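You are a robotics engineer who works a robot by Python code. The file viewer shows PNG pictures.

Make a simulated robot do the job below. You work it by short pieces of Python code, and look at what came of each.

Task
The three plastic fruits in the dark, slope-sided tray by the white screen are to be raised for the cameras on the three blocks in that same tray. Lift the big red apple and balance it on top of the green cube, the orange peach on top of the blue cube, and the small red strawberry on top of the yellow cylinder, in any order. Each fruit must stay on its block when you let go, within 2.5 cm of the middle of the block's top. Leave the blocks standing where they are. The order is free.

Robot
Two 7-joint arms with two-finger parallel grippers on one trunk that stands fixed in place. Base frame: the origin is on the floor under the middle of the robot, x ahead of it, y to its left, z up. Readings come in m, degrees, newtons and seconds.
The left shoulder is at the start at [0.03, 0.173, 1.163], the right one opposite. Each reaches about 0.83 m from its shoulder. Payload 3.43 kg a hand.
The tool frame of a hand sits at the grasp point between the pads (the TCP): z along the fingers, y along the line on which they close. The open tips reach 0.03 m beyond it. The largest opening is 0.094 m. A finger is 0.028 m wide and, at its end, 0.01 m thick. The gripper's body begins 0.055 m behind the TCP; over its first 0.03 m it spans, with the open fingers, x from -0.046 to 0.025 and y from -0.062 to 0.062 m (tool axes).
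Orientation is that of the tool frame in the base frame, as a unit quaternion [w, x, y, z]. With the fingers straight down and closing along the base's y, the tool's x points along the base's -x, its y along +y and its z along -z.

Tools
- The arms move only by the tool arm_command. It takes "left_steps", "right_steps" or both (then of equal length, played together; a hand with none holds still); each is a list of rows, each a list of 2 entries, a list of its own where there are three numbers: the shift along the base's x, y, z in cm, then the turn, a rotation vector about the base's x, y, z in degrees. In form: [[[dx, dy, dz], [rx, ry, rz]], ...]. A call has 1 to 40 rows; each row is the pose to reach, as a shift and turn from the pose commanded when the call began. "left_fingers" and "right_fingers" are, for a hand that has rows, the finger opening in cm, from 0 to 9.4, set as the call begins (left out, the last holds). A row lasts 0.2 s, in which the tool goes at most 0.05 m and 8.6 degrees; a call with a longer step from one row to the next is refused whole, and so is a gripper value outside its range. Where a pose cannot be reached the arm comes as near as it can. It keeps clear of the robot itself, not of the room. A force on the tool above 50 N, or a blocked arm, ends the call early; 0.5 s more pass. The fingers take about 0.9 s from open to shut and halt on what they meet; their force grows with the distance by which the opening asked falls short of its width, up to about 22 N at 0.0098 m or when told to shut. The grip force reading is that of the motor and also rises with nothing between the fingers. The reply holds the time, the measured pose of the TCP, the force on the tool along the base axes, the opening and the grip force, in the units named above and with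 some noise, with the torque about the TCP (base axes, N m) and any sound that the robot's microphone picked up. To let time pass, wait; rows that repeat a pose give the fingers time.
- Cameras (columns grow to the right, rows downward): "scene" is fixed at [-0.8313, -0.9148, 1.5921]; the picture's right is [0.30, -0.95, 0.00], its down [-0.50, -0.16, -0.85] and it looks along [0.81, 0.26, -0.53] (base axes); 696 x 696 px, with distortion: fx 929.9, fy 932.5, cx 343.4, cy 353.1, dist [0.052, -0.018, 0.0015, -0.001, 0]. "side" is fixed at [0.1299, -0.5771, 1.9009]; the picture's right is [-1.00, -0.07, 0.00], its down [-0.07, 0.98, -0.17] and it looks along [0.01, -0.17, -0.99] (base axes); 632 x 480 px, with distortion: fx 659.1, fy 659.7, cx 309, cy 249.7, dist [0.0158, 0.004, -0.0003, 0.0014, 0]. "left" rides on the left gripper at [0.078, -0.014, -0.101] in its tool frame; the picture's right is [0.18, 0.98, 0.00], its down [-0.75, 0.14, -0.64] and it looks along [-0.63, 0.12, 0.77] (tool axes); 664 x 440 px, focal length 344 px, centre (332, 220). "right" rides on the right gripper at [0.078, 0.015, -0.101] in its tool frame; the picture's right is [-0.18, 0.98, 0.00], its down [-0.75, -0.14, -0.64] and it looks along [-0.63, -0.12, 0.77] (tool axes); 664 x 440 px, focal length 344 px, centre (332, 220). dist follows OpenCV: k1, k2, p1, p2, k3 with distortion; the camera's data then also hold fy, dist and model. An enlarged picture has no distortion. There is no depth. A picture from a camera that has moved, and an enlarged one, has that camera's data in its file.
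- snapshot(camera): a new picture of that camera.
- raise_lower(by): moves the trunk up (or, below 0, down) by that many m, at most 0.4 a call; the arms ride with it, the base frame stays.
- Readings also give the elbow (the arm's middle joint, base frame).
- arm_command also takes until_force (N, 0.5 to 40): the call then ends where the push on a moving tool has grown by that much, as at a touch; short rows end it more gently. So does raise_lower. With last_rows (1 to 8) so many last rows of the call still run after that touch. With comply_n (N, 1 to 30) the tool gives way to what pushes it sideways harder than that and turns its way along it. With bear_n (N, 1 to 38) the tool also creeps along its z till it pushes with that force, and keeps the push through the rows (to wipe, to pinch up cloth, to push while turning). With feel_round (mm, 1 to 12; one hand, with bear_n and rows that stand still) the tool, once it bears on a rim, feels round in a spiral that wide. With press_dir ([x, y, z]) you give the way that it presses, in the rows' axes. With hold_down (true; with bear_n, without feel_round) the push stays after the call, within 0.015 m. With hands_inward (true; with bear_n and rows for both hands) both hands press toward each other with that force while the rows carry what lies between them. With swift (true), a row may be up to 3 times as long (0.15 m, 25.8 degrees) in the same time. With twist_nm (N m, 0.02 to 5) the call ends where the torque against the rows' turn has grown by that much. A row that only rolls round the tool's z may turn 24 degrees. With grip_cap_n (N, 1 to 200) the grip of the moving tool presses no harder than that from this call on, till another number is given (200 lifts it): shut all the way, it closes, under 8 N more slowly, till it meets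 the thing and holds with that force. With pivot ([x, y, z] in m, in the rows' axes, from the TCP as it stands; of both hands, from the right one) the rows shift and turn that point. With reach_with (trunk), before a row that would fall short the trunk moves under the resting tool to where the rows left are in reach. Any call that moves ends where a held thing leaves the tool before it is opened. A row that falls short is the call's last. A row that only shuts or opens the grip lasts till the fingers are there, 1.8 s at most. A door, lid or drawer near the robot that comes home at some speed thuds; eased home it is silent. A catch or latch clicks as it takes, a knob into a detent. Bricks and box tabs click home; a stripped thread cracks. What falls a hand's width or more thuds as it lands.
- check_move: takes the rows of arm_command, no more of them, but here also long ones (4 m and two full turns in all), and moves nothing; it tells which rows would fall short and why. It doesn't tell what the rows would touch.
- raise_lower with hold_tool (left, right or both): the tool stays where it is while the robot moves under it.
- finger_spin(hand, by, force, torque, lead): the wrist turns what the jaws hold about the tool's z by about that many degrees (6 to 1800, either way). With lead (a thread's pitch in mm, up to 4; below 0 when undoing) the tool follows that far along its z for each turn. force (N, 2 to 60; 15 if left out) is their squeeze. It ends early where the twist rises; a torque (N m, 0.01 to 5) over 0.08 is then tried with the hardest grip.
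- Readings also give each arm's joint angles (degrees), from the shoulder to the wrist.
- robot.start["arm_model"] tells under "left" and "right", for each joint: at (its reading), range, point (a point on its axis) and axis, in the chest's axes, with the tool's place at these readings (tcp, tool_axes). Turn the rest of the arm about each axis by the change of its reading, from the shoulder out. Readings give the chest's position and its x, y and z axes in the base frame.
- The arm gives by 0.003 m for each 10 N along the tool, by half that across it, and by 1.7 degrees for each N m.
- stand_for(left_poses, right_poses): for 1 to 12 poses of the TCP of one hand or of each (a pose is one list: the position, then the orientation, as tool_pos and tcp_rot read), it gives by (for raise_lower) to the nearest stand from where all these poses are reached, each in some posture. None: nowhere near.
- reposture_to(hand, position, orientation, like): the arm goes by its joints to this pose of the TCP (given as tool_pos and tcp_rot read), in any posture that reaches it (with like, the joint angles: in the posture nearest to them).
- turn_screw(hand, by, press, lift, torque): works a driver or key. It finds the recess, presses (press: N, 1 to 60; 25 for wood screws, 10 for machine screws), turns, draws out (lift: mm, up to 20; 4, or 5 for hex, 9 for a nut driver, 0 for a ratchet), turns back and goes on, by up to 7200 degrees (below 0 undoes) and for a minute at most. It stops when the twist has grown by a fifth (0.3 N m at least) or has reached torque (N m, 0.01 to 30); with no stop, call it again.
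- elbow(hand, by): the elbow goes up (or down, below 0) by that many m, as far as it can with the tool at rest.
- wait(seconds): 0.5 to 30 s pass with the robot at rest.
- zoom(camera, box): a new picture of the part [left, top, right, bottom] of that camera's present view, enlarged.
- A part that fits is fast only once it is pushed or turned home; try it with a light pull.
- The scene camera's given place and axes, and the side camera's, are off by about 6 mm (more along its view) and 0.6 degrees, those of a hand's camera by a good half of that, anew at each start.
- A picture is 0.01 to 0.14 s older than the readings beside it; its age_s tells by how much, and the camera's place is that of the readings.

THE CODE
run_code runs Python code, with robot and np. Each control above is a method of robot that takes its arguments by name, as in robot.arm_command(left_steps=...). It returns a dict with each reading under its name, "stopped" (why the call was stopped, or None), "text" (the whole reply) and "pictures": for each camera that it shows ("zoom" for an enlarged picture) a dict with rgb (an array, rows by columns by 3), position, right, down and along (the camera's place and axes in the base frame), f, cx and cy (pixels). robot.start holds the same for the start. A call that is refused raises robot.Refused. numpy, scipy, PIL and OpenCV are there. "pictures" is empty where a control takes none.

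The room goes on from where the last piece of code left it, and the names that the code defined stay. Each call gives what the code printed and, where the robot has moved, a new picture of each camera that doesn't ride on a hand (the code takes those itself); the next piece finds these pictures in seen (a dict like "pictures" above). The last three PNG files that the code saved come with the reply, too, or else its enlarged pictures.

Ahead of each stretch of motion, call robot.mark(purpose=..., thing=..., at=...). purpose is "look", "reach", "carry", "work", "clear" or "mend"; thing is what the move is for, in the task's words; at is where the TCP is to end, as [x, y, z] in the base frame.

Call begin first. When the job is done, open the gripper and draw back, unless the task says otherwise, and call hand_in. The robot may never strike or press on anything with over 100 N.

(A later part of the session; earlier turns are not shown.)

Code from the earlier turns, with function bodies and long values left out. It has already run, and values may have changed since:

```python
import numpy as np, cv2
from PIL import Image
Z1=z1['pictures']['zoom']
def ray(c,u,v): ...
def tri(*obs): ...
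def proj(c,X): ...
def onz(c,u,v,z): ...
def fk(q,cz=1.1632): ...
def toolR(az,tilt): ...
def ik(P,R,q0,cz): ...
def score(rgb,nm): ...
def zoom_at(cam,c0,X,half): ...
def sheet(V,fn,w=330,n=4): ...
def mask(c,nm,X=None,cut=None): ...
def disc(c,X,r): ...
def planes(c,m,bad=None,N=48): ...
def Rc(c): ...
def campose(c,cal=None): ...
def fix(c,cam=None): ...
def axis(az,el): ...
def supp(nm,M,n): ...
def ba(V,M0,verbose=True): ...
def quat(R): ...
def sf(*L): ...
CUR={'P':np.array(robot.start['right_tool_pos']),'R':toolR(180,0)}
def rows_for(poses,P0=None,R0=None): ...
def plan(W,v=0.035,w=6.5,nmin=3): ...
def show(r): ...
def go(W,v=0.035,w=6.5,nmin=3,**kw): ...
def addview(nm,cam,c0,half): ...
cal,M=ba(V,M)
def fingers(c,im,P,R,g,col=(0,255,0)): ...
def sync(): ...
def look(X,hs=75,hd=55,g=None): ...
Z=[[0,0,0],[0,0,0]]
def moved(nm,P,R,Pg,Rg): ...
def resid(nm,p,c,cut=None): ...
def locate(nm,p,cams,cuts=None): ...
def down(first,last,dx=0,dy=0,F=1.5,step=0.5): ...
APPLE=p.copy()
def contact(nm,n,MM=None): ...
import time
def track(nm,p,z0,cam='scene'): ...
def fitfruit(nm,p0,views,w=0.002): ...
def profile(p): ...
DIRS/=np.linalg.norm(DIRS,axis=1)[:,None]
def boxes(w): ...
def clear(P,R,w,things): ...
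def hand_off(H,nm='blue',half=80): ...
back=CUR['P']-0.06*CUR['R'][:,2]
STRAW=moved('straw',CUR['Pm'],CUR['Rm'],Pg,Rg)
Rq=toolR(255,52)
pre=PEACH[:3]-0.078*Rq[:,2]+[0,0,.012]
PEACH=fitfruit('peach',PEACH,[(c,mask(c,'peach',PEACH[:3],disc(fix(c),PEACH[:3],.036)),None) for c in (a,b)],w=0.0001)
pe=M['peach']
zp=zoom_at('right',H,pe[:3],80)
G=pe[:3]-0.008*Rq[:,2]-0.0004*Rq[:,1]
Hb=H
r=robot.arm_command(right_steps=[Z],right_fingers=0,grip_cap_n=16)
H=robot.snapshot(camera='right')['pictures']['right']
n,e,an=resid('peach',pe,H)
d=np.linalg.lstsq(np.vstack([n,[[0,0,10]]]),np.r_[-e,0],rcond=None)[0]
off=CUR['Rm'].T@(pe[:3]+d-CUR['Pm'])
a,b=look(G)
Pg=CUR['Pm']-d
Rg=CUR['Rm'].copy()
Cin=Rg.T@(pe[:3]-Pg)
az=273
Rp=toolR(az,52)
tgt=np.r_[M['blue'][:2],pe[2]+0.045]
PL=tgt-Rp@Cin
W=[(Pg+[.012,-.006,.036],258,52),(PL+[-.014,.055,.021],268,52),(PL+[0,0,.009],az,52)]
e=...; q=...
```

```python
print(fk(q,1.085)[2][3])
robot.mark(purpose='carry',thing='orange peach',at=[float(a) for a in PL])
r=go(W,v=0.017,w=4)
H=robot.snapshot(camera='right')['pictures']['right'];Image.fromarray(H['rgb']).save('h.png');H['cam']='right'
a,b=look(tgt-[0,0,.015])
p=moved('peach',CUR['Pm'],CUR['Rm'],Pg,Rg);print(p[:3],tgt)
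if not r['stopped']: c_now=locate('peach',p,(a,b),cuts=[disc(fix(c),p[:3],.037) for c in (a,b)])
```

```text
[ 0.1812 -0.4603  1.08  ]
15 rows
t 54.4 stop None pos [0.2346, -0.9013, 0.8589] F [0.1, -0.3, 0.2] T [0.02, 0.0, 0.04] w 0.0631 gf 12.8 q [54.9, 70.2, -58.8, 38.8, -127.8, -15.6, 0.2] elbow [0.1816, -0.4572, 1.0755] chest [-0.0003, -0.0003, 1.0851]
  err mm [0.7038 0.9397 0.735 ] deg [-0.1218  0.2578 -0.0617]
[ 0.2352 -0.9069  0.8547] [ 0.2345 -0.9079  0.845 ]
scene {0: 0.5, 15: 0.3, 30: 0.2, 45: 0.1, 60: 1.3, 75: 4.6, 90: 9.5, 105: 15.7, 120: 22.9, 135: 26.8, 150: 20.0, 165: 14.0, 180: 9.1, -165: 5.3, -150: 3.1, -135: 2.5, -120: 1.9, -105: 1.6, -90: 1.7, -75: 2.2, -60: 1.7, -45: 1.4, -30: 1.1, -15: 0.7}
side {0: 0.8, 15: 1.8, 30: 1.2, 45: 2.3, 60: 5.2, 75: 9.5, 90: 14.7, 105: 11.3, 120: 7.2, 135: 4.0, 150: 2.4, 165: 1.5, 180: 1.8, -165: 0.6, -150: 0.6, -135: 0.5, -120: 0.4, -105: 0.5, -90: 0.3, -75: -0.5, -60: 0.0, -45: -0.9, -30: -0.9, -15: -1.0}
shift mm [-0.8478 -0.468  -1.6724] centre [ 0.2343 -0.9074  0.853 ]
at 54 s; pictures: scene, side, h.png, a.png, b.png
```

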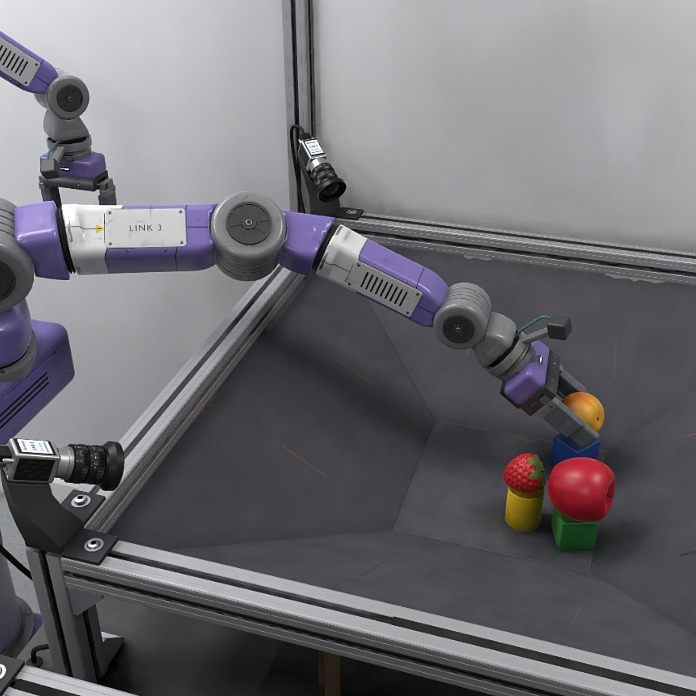

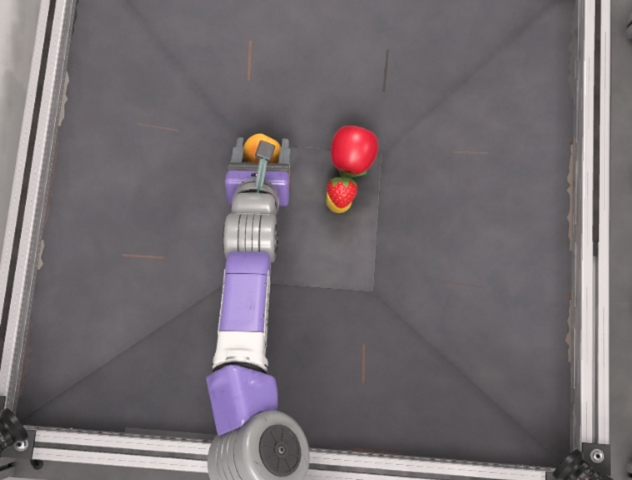

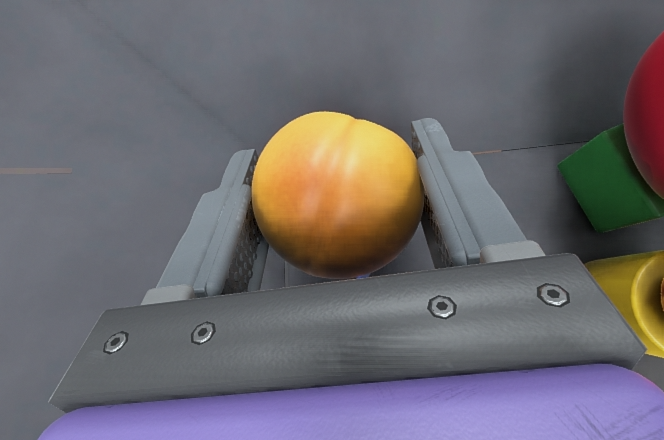

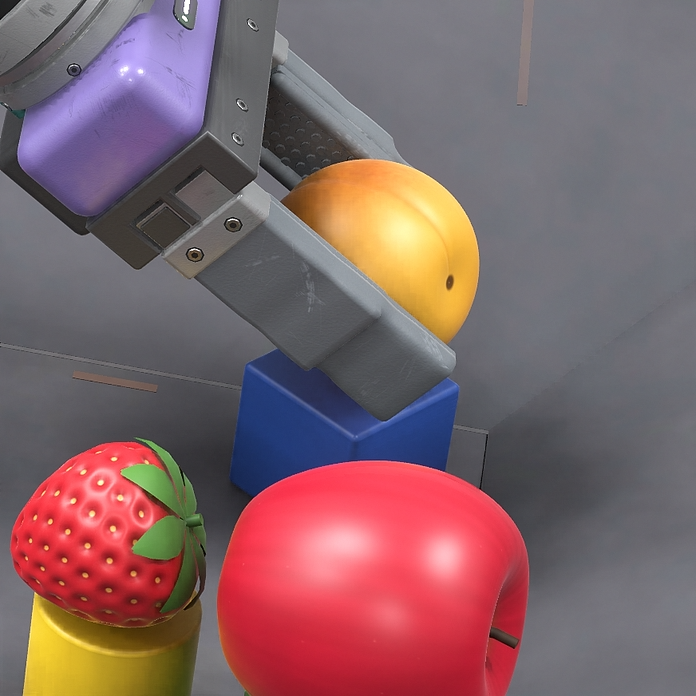

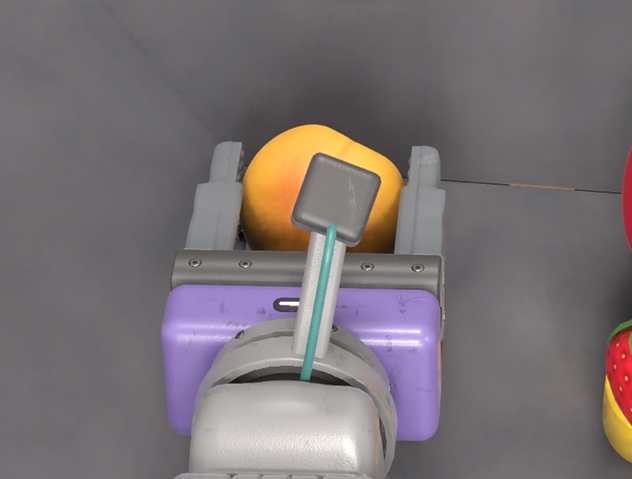

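```python
sync();r=down(5.5,12.5,dy=-0.4,F=2.0)
H=robot.snapshot(camera='right')['pictures']['right'];Image.fromarray(H['rgb']).save('h.png');H['cam']='right'
a,b=look(tgt-[0,0,.015])
p=moved('peach',CUR['Pm'],CUR['Rm'],Pg,Rg);print(p[:3],tgt)
c_now=locate('peach',p,(a,b),cuts=[disc(fix(c),p[:3],.037) for c in (a,b)])
```

```text
t 57.5 stop stopped in row 13 (right hand): the force on the tool changed by as much as was asked; the commanded pose now lies on the row's line, as far along as the tool got pos [0.234, -0.9026, 0.8494] F [-0.3, -0.8, 0.9] T [0.01, 0.02, 0.01] w 0.0631 gf 13.0 q [55.7, 71.9, -60.1, 36.5, -127.7, -16.1, 2.0] elbow [0.1787, -0.4599, 1.0661] chest [-0.0003, -0.0003, 1.085]
  err mm [-0.6 -1.3 -9.5] deg [-0.0125  0.2233  0.0457]
[ 0.2346 -0.9082  0.8452] [ 0.2345 -0.9079  0.845 ]
scene {0: 0.2, 15: 0.4, 30: 0.7, 45: 1.0, 60: 2.4, 75: 5.9, 90: 11.1, 105: 17.3, 120: 24.4, 135: 27.9, 150: 20.8, 165: 14.5, 180: 9.3, -165: 5.1, -150: 2.4, -135: 1.5, -120: 0.7, -105: 0.1, -90: 0.0, -75: 0.5, -60: 0.1, -45: -0.0, -30: -0.0, -15: 0.0}
side {0: 1.9, 15: 2.8, 30: 2.1, 45: 3.1, 60: 5.8, 75: 9.9, 90: 15.1, 105: 11.5, 120: 7.2, 135: 3.8, 150: 1.8, 165: 0.6, 180: 0.9, -165: -0.7, -150: -0.6, -135: -0.4, -120: -0.6, -105: -0.3, -90: -0.2, -75: -0.7, -60: -0.0, -45: -0.6, -30: -0.3, -15: 0.0}
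shift mm [ 0.1263 -0.4657 -0.283 ] centre [ 0.2347 -0.9087  0.8449]
at 57 s; pictures: scene, side, h.png, a.png, b.png
```

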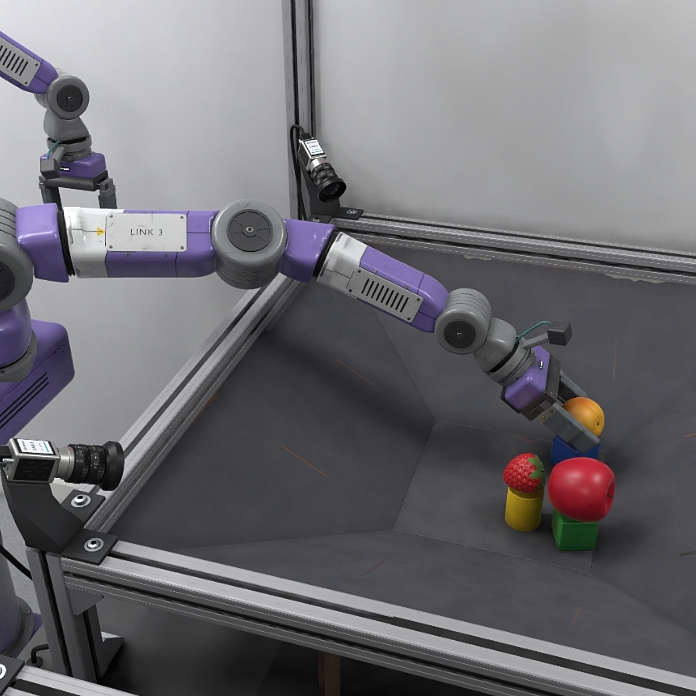

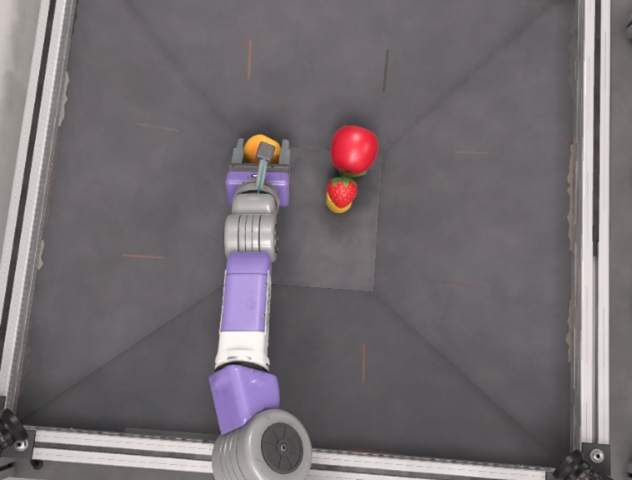

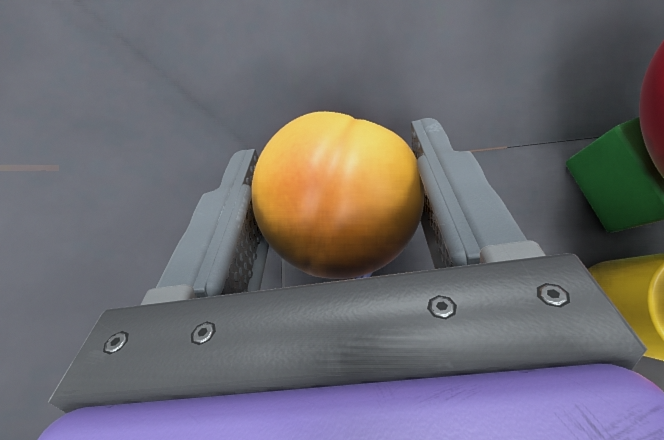

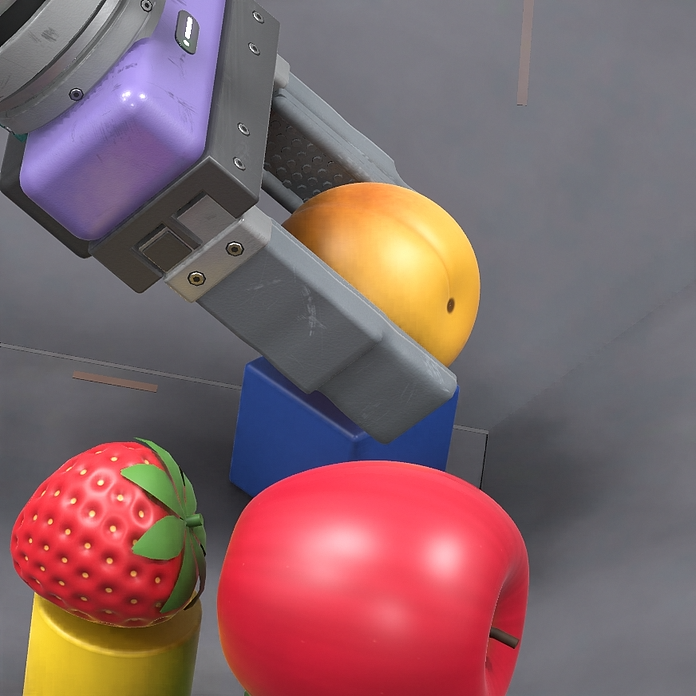

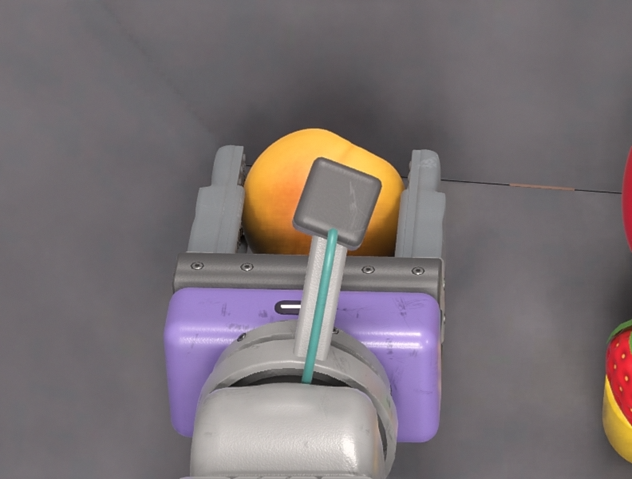

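```python
END=np.array([.215,-.74,.99])
robot.mark(purpose='clear',thing='orange peach',at=[float(a) for a in END])
r=robot.arm_command(right_steps=[Z]*3,right_fingers=7.2);show(r)
H=robot.snapshot(camera='right')['pictures']['right']
p[:3]=c_now
for i in range(2):
    time.sleep(0.5)
    a,b=look(tgt-[0,0,.015]);c_now=locate('peach',p,(a,b),cuts=[disc(fix(c),p[:3],.045) for c in (a,b)])
H_=robot.snapshot(camera='right')['pictures']['right'];Image.fromarray(np.vstack([H['rgb'],H_['rgb']])).save('h.png')
```

```text
t 58.6 stop None pos [0.234, -0.9026, 0.8493] F [-0.6, 0.0, -0.7] T [0.01, 0.0, 0.04] w 0.072 gf 0.0 q [55.7, 71.9, -60.0, 36.6, -127.7, -16.0, 2.0] elbow [0.1787, -0.4599, 1.0661] chest [-0.0003, -0.0004, 1.0851]
  err mm [ 0.   0.  -0.1] deg [-0.1927  0.1831 -0.0271]
scene {0: 0.9, 15: 1.0, 30: 1.3, 45: 1.4, 60: 2.2, 75: 5.1, 90: 9.6, 105: 15.3, 120: 22.1, 135: 25.5, 150: 18.4, 165: 12.1, 180: 7.2, -165: 3.4, -150: 1.3, -135: 1.0, -120: 0.1, -105: -0.2, -90: -0.5, -75: 0.4, -60: 0.3, -45: 0.3, -30: 0.3, -15: 0.4}
side {0: -0.4, 15: -0.1, 30: 0.2, 45: 1.5, 60: 4.5, 75: 9.1, 90: 14.8, 105: 10.9, 120: 6.6, 135: 3.3, 150: 1.5, 165: 0.7, 180: 0.6, -165: -0.2, -150: -0.2, -135: -0.1, -120: -0.2, -105: 0.2, -90: 0.1, -75: -0.4, -60: 0.3, -45: -0.4, -30: -0.3, -15: -0.2}
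shift mm [-0.2449  0.0299  0.1342] centre [ 0.2345 -0.9087  0.845 ]
scene {0: 0.9, 15: 1.0, 30: 1.3, 45: 1.4, 60: 2.2, 75: 5.1, 90: 9.6, 105: 15.3, 120: 22.1, 135: 25.5, 150: 18.4, 165: 12.1, 180: 7.2, -165: 3.4, -150: 1.3, -135: 1.0, -120: 0.2, -105: -0.2, -90: -0.5, -75: 0.4, -60: 0.3, -45: 0.3, -30: 0.3, -15: 0.4}
side {0: -0.1, 15: -0.1, 30: 0.2, 45: 1.5, 60: 4.5, 75: 9.1, 90: 14.8, 105: 10.9, 120: 6.5, 135: 3.0, 150: 1.3, 165: 0.7, 180: 0.6, -165: -0.2, -150: -0.2, -135: -0.1, -120: -0.2, -105: 0.2, -90: 0.1, -75: -0.4, -60: 0.4, -45: -0.4, -30: -0.2, -15: -0.2}
shift mm [-0.1513  0.0167  0.0491] centre [ 0.2346 -0.9087  0.845 ]
at 59 s; pictures: scene, side, a.png, b.png, h.png
```

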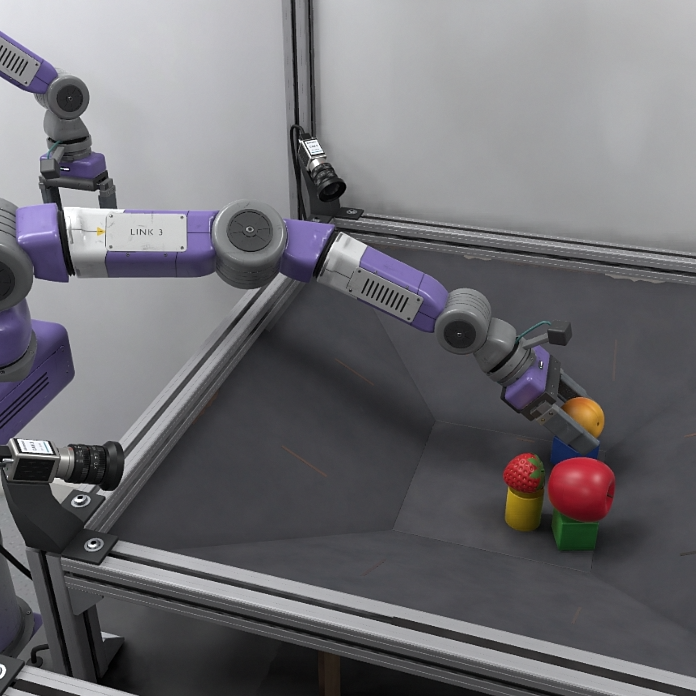

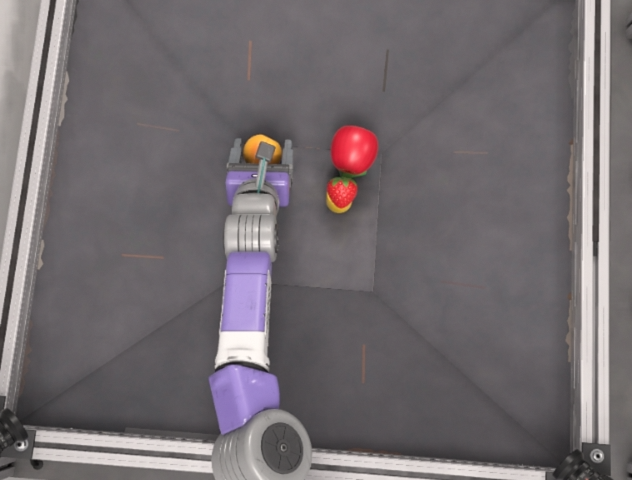

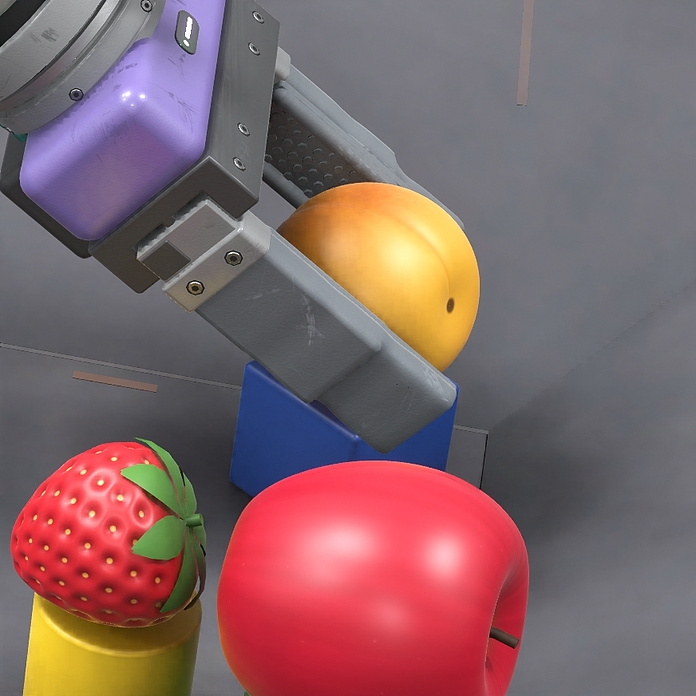

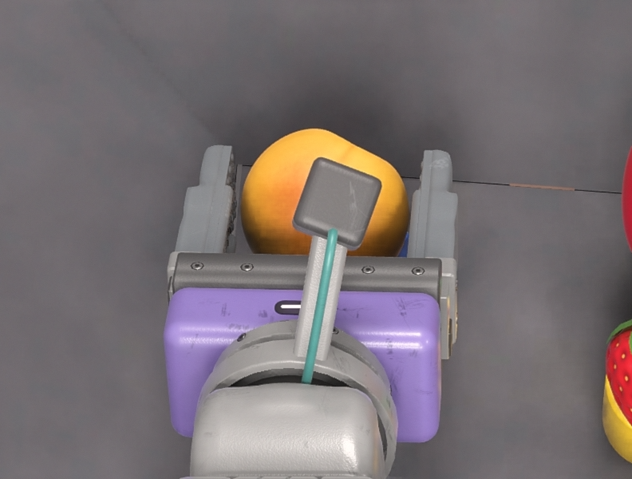

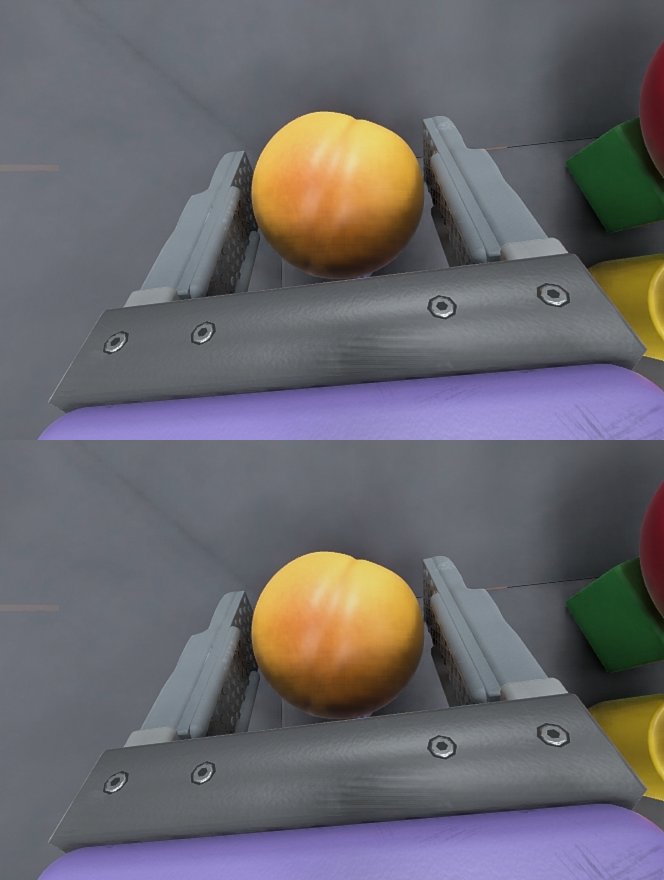

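```python
sync();PEACH=p.copy();PEACH[:3]=c_now
zz=CUR['R'][:,2]
W=[(CUR['P']-0.03*zz,273,52),(CUR['P']-0.07*zz+[0,0,.004],273,52),(END,273,52)]
print(min(min(clear(bb[:3],toolR(*bb[3:]),.094,{'apple':APPLE,'straw':STRAW,'peach':PEACH}).values()) for bb in plan(W,.024)))
r=go(W,v=0.024,right_fingers=9.4)
r=robot.wait(seconds=2)
for nm,pp,blk,rad in(('apple',APPLE,'green',.044),('peach',PEACH,'blue',.037),('straw',STRAW,'cyl',.031)):
    a,b=look(pp[:3],58,40);c=locate(nm,pp,(a,b),cuts=[disc(fix(c),pp[:3],rad) for c in (a,b)])
    print('==',nm,'off the middle of',blk,'mm',np.linalg.norm(c[:2]-M[blk][:2])*1000)
e1=robot.zoom(camera='scene',box=[385,375,625,615])['pictures']['zoom'];e2=robot.zoom(camera='side',box=[215,100,405,290])['pictures']['zoom']
Image.fromarray(np.hstack([Z1['rgb'],e1['rgb']])).save('a.png');Image.fromarray(e2['rgb']).save('b.png')
```

```text
14.2
13 rows
t 61.6 stop None pos [0.2158, -0.74, 0.9903] F [-0.7, -0.1, 0.2] T [0.02, -0.01, 0.05] w 0.0939 gf 0.0 q [29.7, 24.1, -44.3, 102.3, -129.3, 12.5, -30.2] elbow [0.1504, -0.3628, 1.3156] chest [-0.0003, -0.0004, 1.085]
  err mm [0.8 0.  0.3] deg [-0.1927  0.1831 -0.0271]
scene {0: 0.1, 15: 0.3, 30: -0.1, 45: 0.1, 60: 0.1, 75: 0.1, 90: 0.9, 105: 1.2, 120: 0.2, 135: -0.3, 150: -0.2, 165: -0.0, 180: -0.3, -165: -0.3, -150: -0.7, -135: -0.2, -120: 0.4, -105: 0.6, -90: 0.6, -75: 0.5, -60: 0.1, -45: -0.0, -30: 0.1, -15: -0.1}
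side {0: 0.3, 15: 0.1, 30: -0.2, 45: -0.2, 60: 0.4, 75: 0.2, 90: -0.2, 105: 0.5, 120: -0.4, 135: -0.2, 150: 0.1, 165: -0.0, 180: 0.2, -165: 0.2, -150: -0.1, -135: -0.3, -120: -0.2, -105: 0.0, -90: 0.2, -75: -0.0, -60: -0.5, -45: -0.2, -30: -0.2, -15: -0.2}
shift mm [-0.0551  0.0587  0.0405] centre [ 0.084  -0.9249  0.8514]
== apple off the middle of green mm 2.16631174039667
scene {0: 0.8, 15: 1.0, 30: 1.2, 45: 1.4, 60: 1.3, 75: 1.3, 90: 1.7, 105: 1.4, 120: 0.9, 135: 0.9, 150: 0.0, 165: -0.2, 180: -0.1, -165: -0.1, -150: 0.0, -135: 0.6, -120: 0.3, -105: 0.1, -90: 0.3, -75: 0.3, -60: 0.1, -45: 0.1, -30: 0.3, -15: 0.4}
side {0: -0.6, 15: -0.5, 30: -0.5, 45: -0.4, 60: -0.2, 75: -0.0, 90: 0.3, 105: -0.0, 120: -0.2, 135: 0.5, 150: -0.1, 165: -0.0, 180: -0.1, -165: -0.3, -150: -0.1, -135: 0.1, -120: -0.0, -105: 0.3, -90: 0.2, -75: -0.2, -60: 0.5, -45: -0.1, -30: -0.1, -15: -0.3}
shift mm [-0.1632  0.1605  0.1327] centre [ 0.2344 -0.9085  0.8451]
== peach off the middle of blue mm 0.6563900333802618
scene {0: 0.2, 15: 2.3, 30: 3.0, 45: 2.0, 60: 0.8, 75: 0.1, 90: -0.2, 105: -0.3, 120: -0.3, 135: -0.1, 150: -0.1, 165: 0.3, 180: 0.5, -165: -0.0, -150: -0.2, -135: 0.0, -120: 0.1, -105: 0.1, -90: 0.1, -75: -0.4, -60: -0.1, -45: 0.2, -30: -0.1, -15: -0.2}
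side {0: -0.2, 15: -0.1, 30: -0.1, 45: 0.4, 60: 0.5, 75: 0.3, 90: 0.1, 105: 0.0, 120: 0.2, 135: 0.3, 150: 0.2, 165: 0.2, 180: 0.0, -165: -0.0, -150: -0.1, -135: 0.1, -120: -0.0, -105: -0.1, -90: 0.0, -75: 1.6, -60: 1.2, -45: 0.9, -30: 0.6, -15: -0.1}
shift mm [-0.014  -0.037   0.0018] centre [ 0.0986 -0.8551  0.8465]
== straw off the middle of cyl mm 3.1991086667284567
at 64 s; pictures: scene, side, a.png, b.png
```

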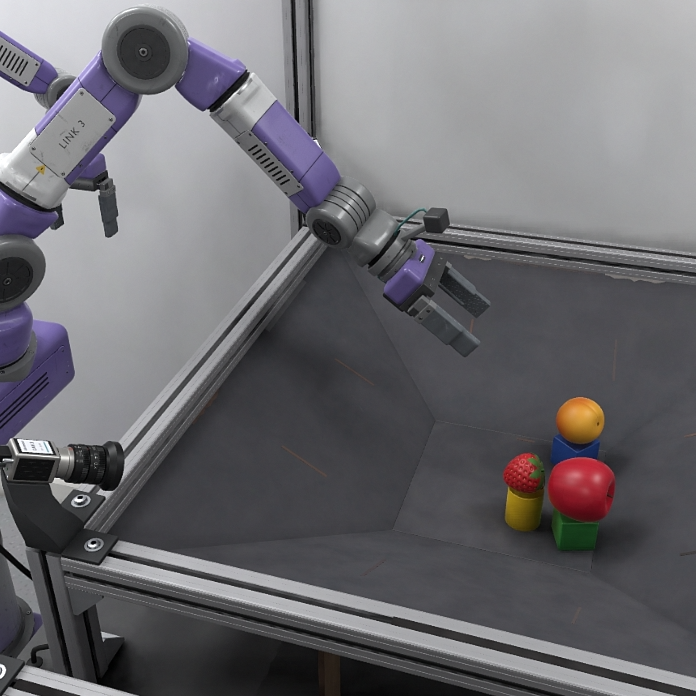

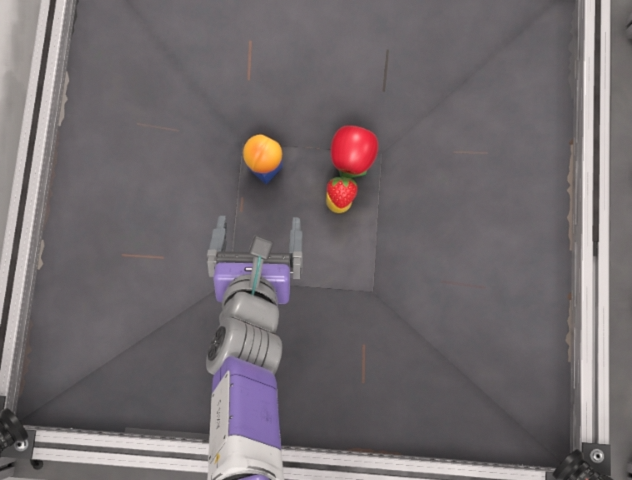

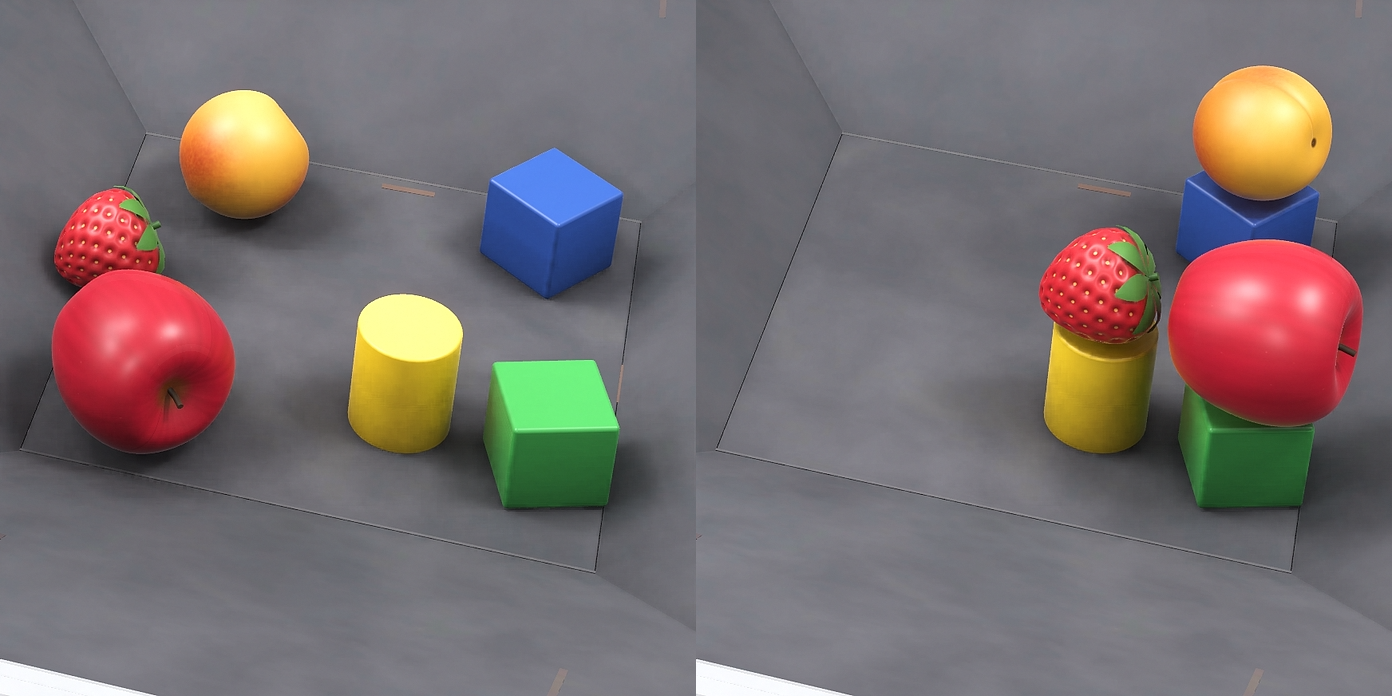

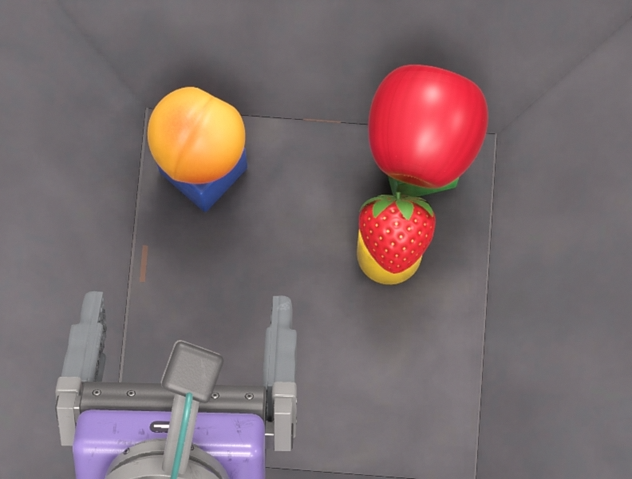

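Request:
hand_in()

```text
Handed in.
```

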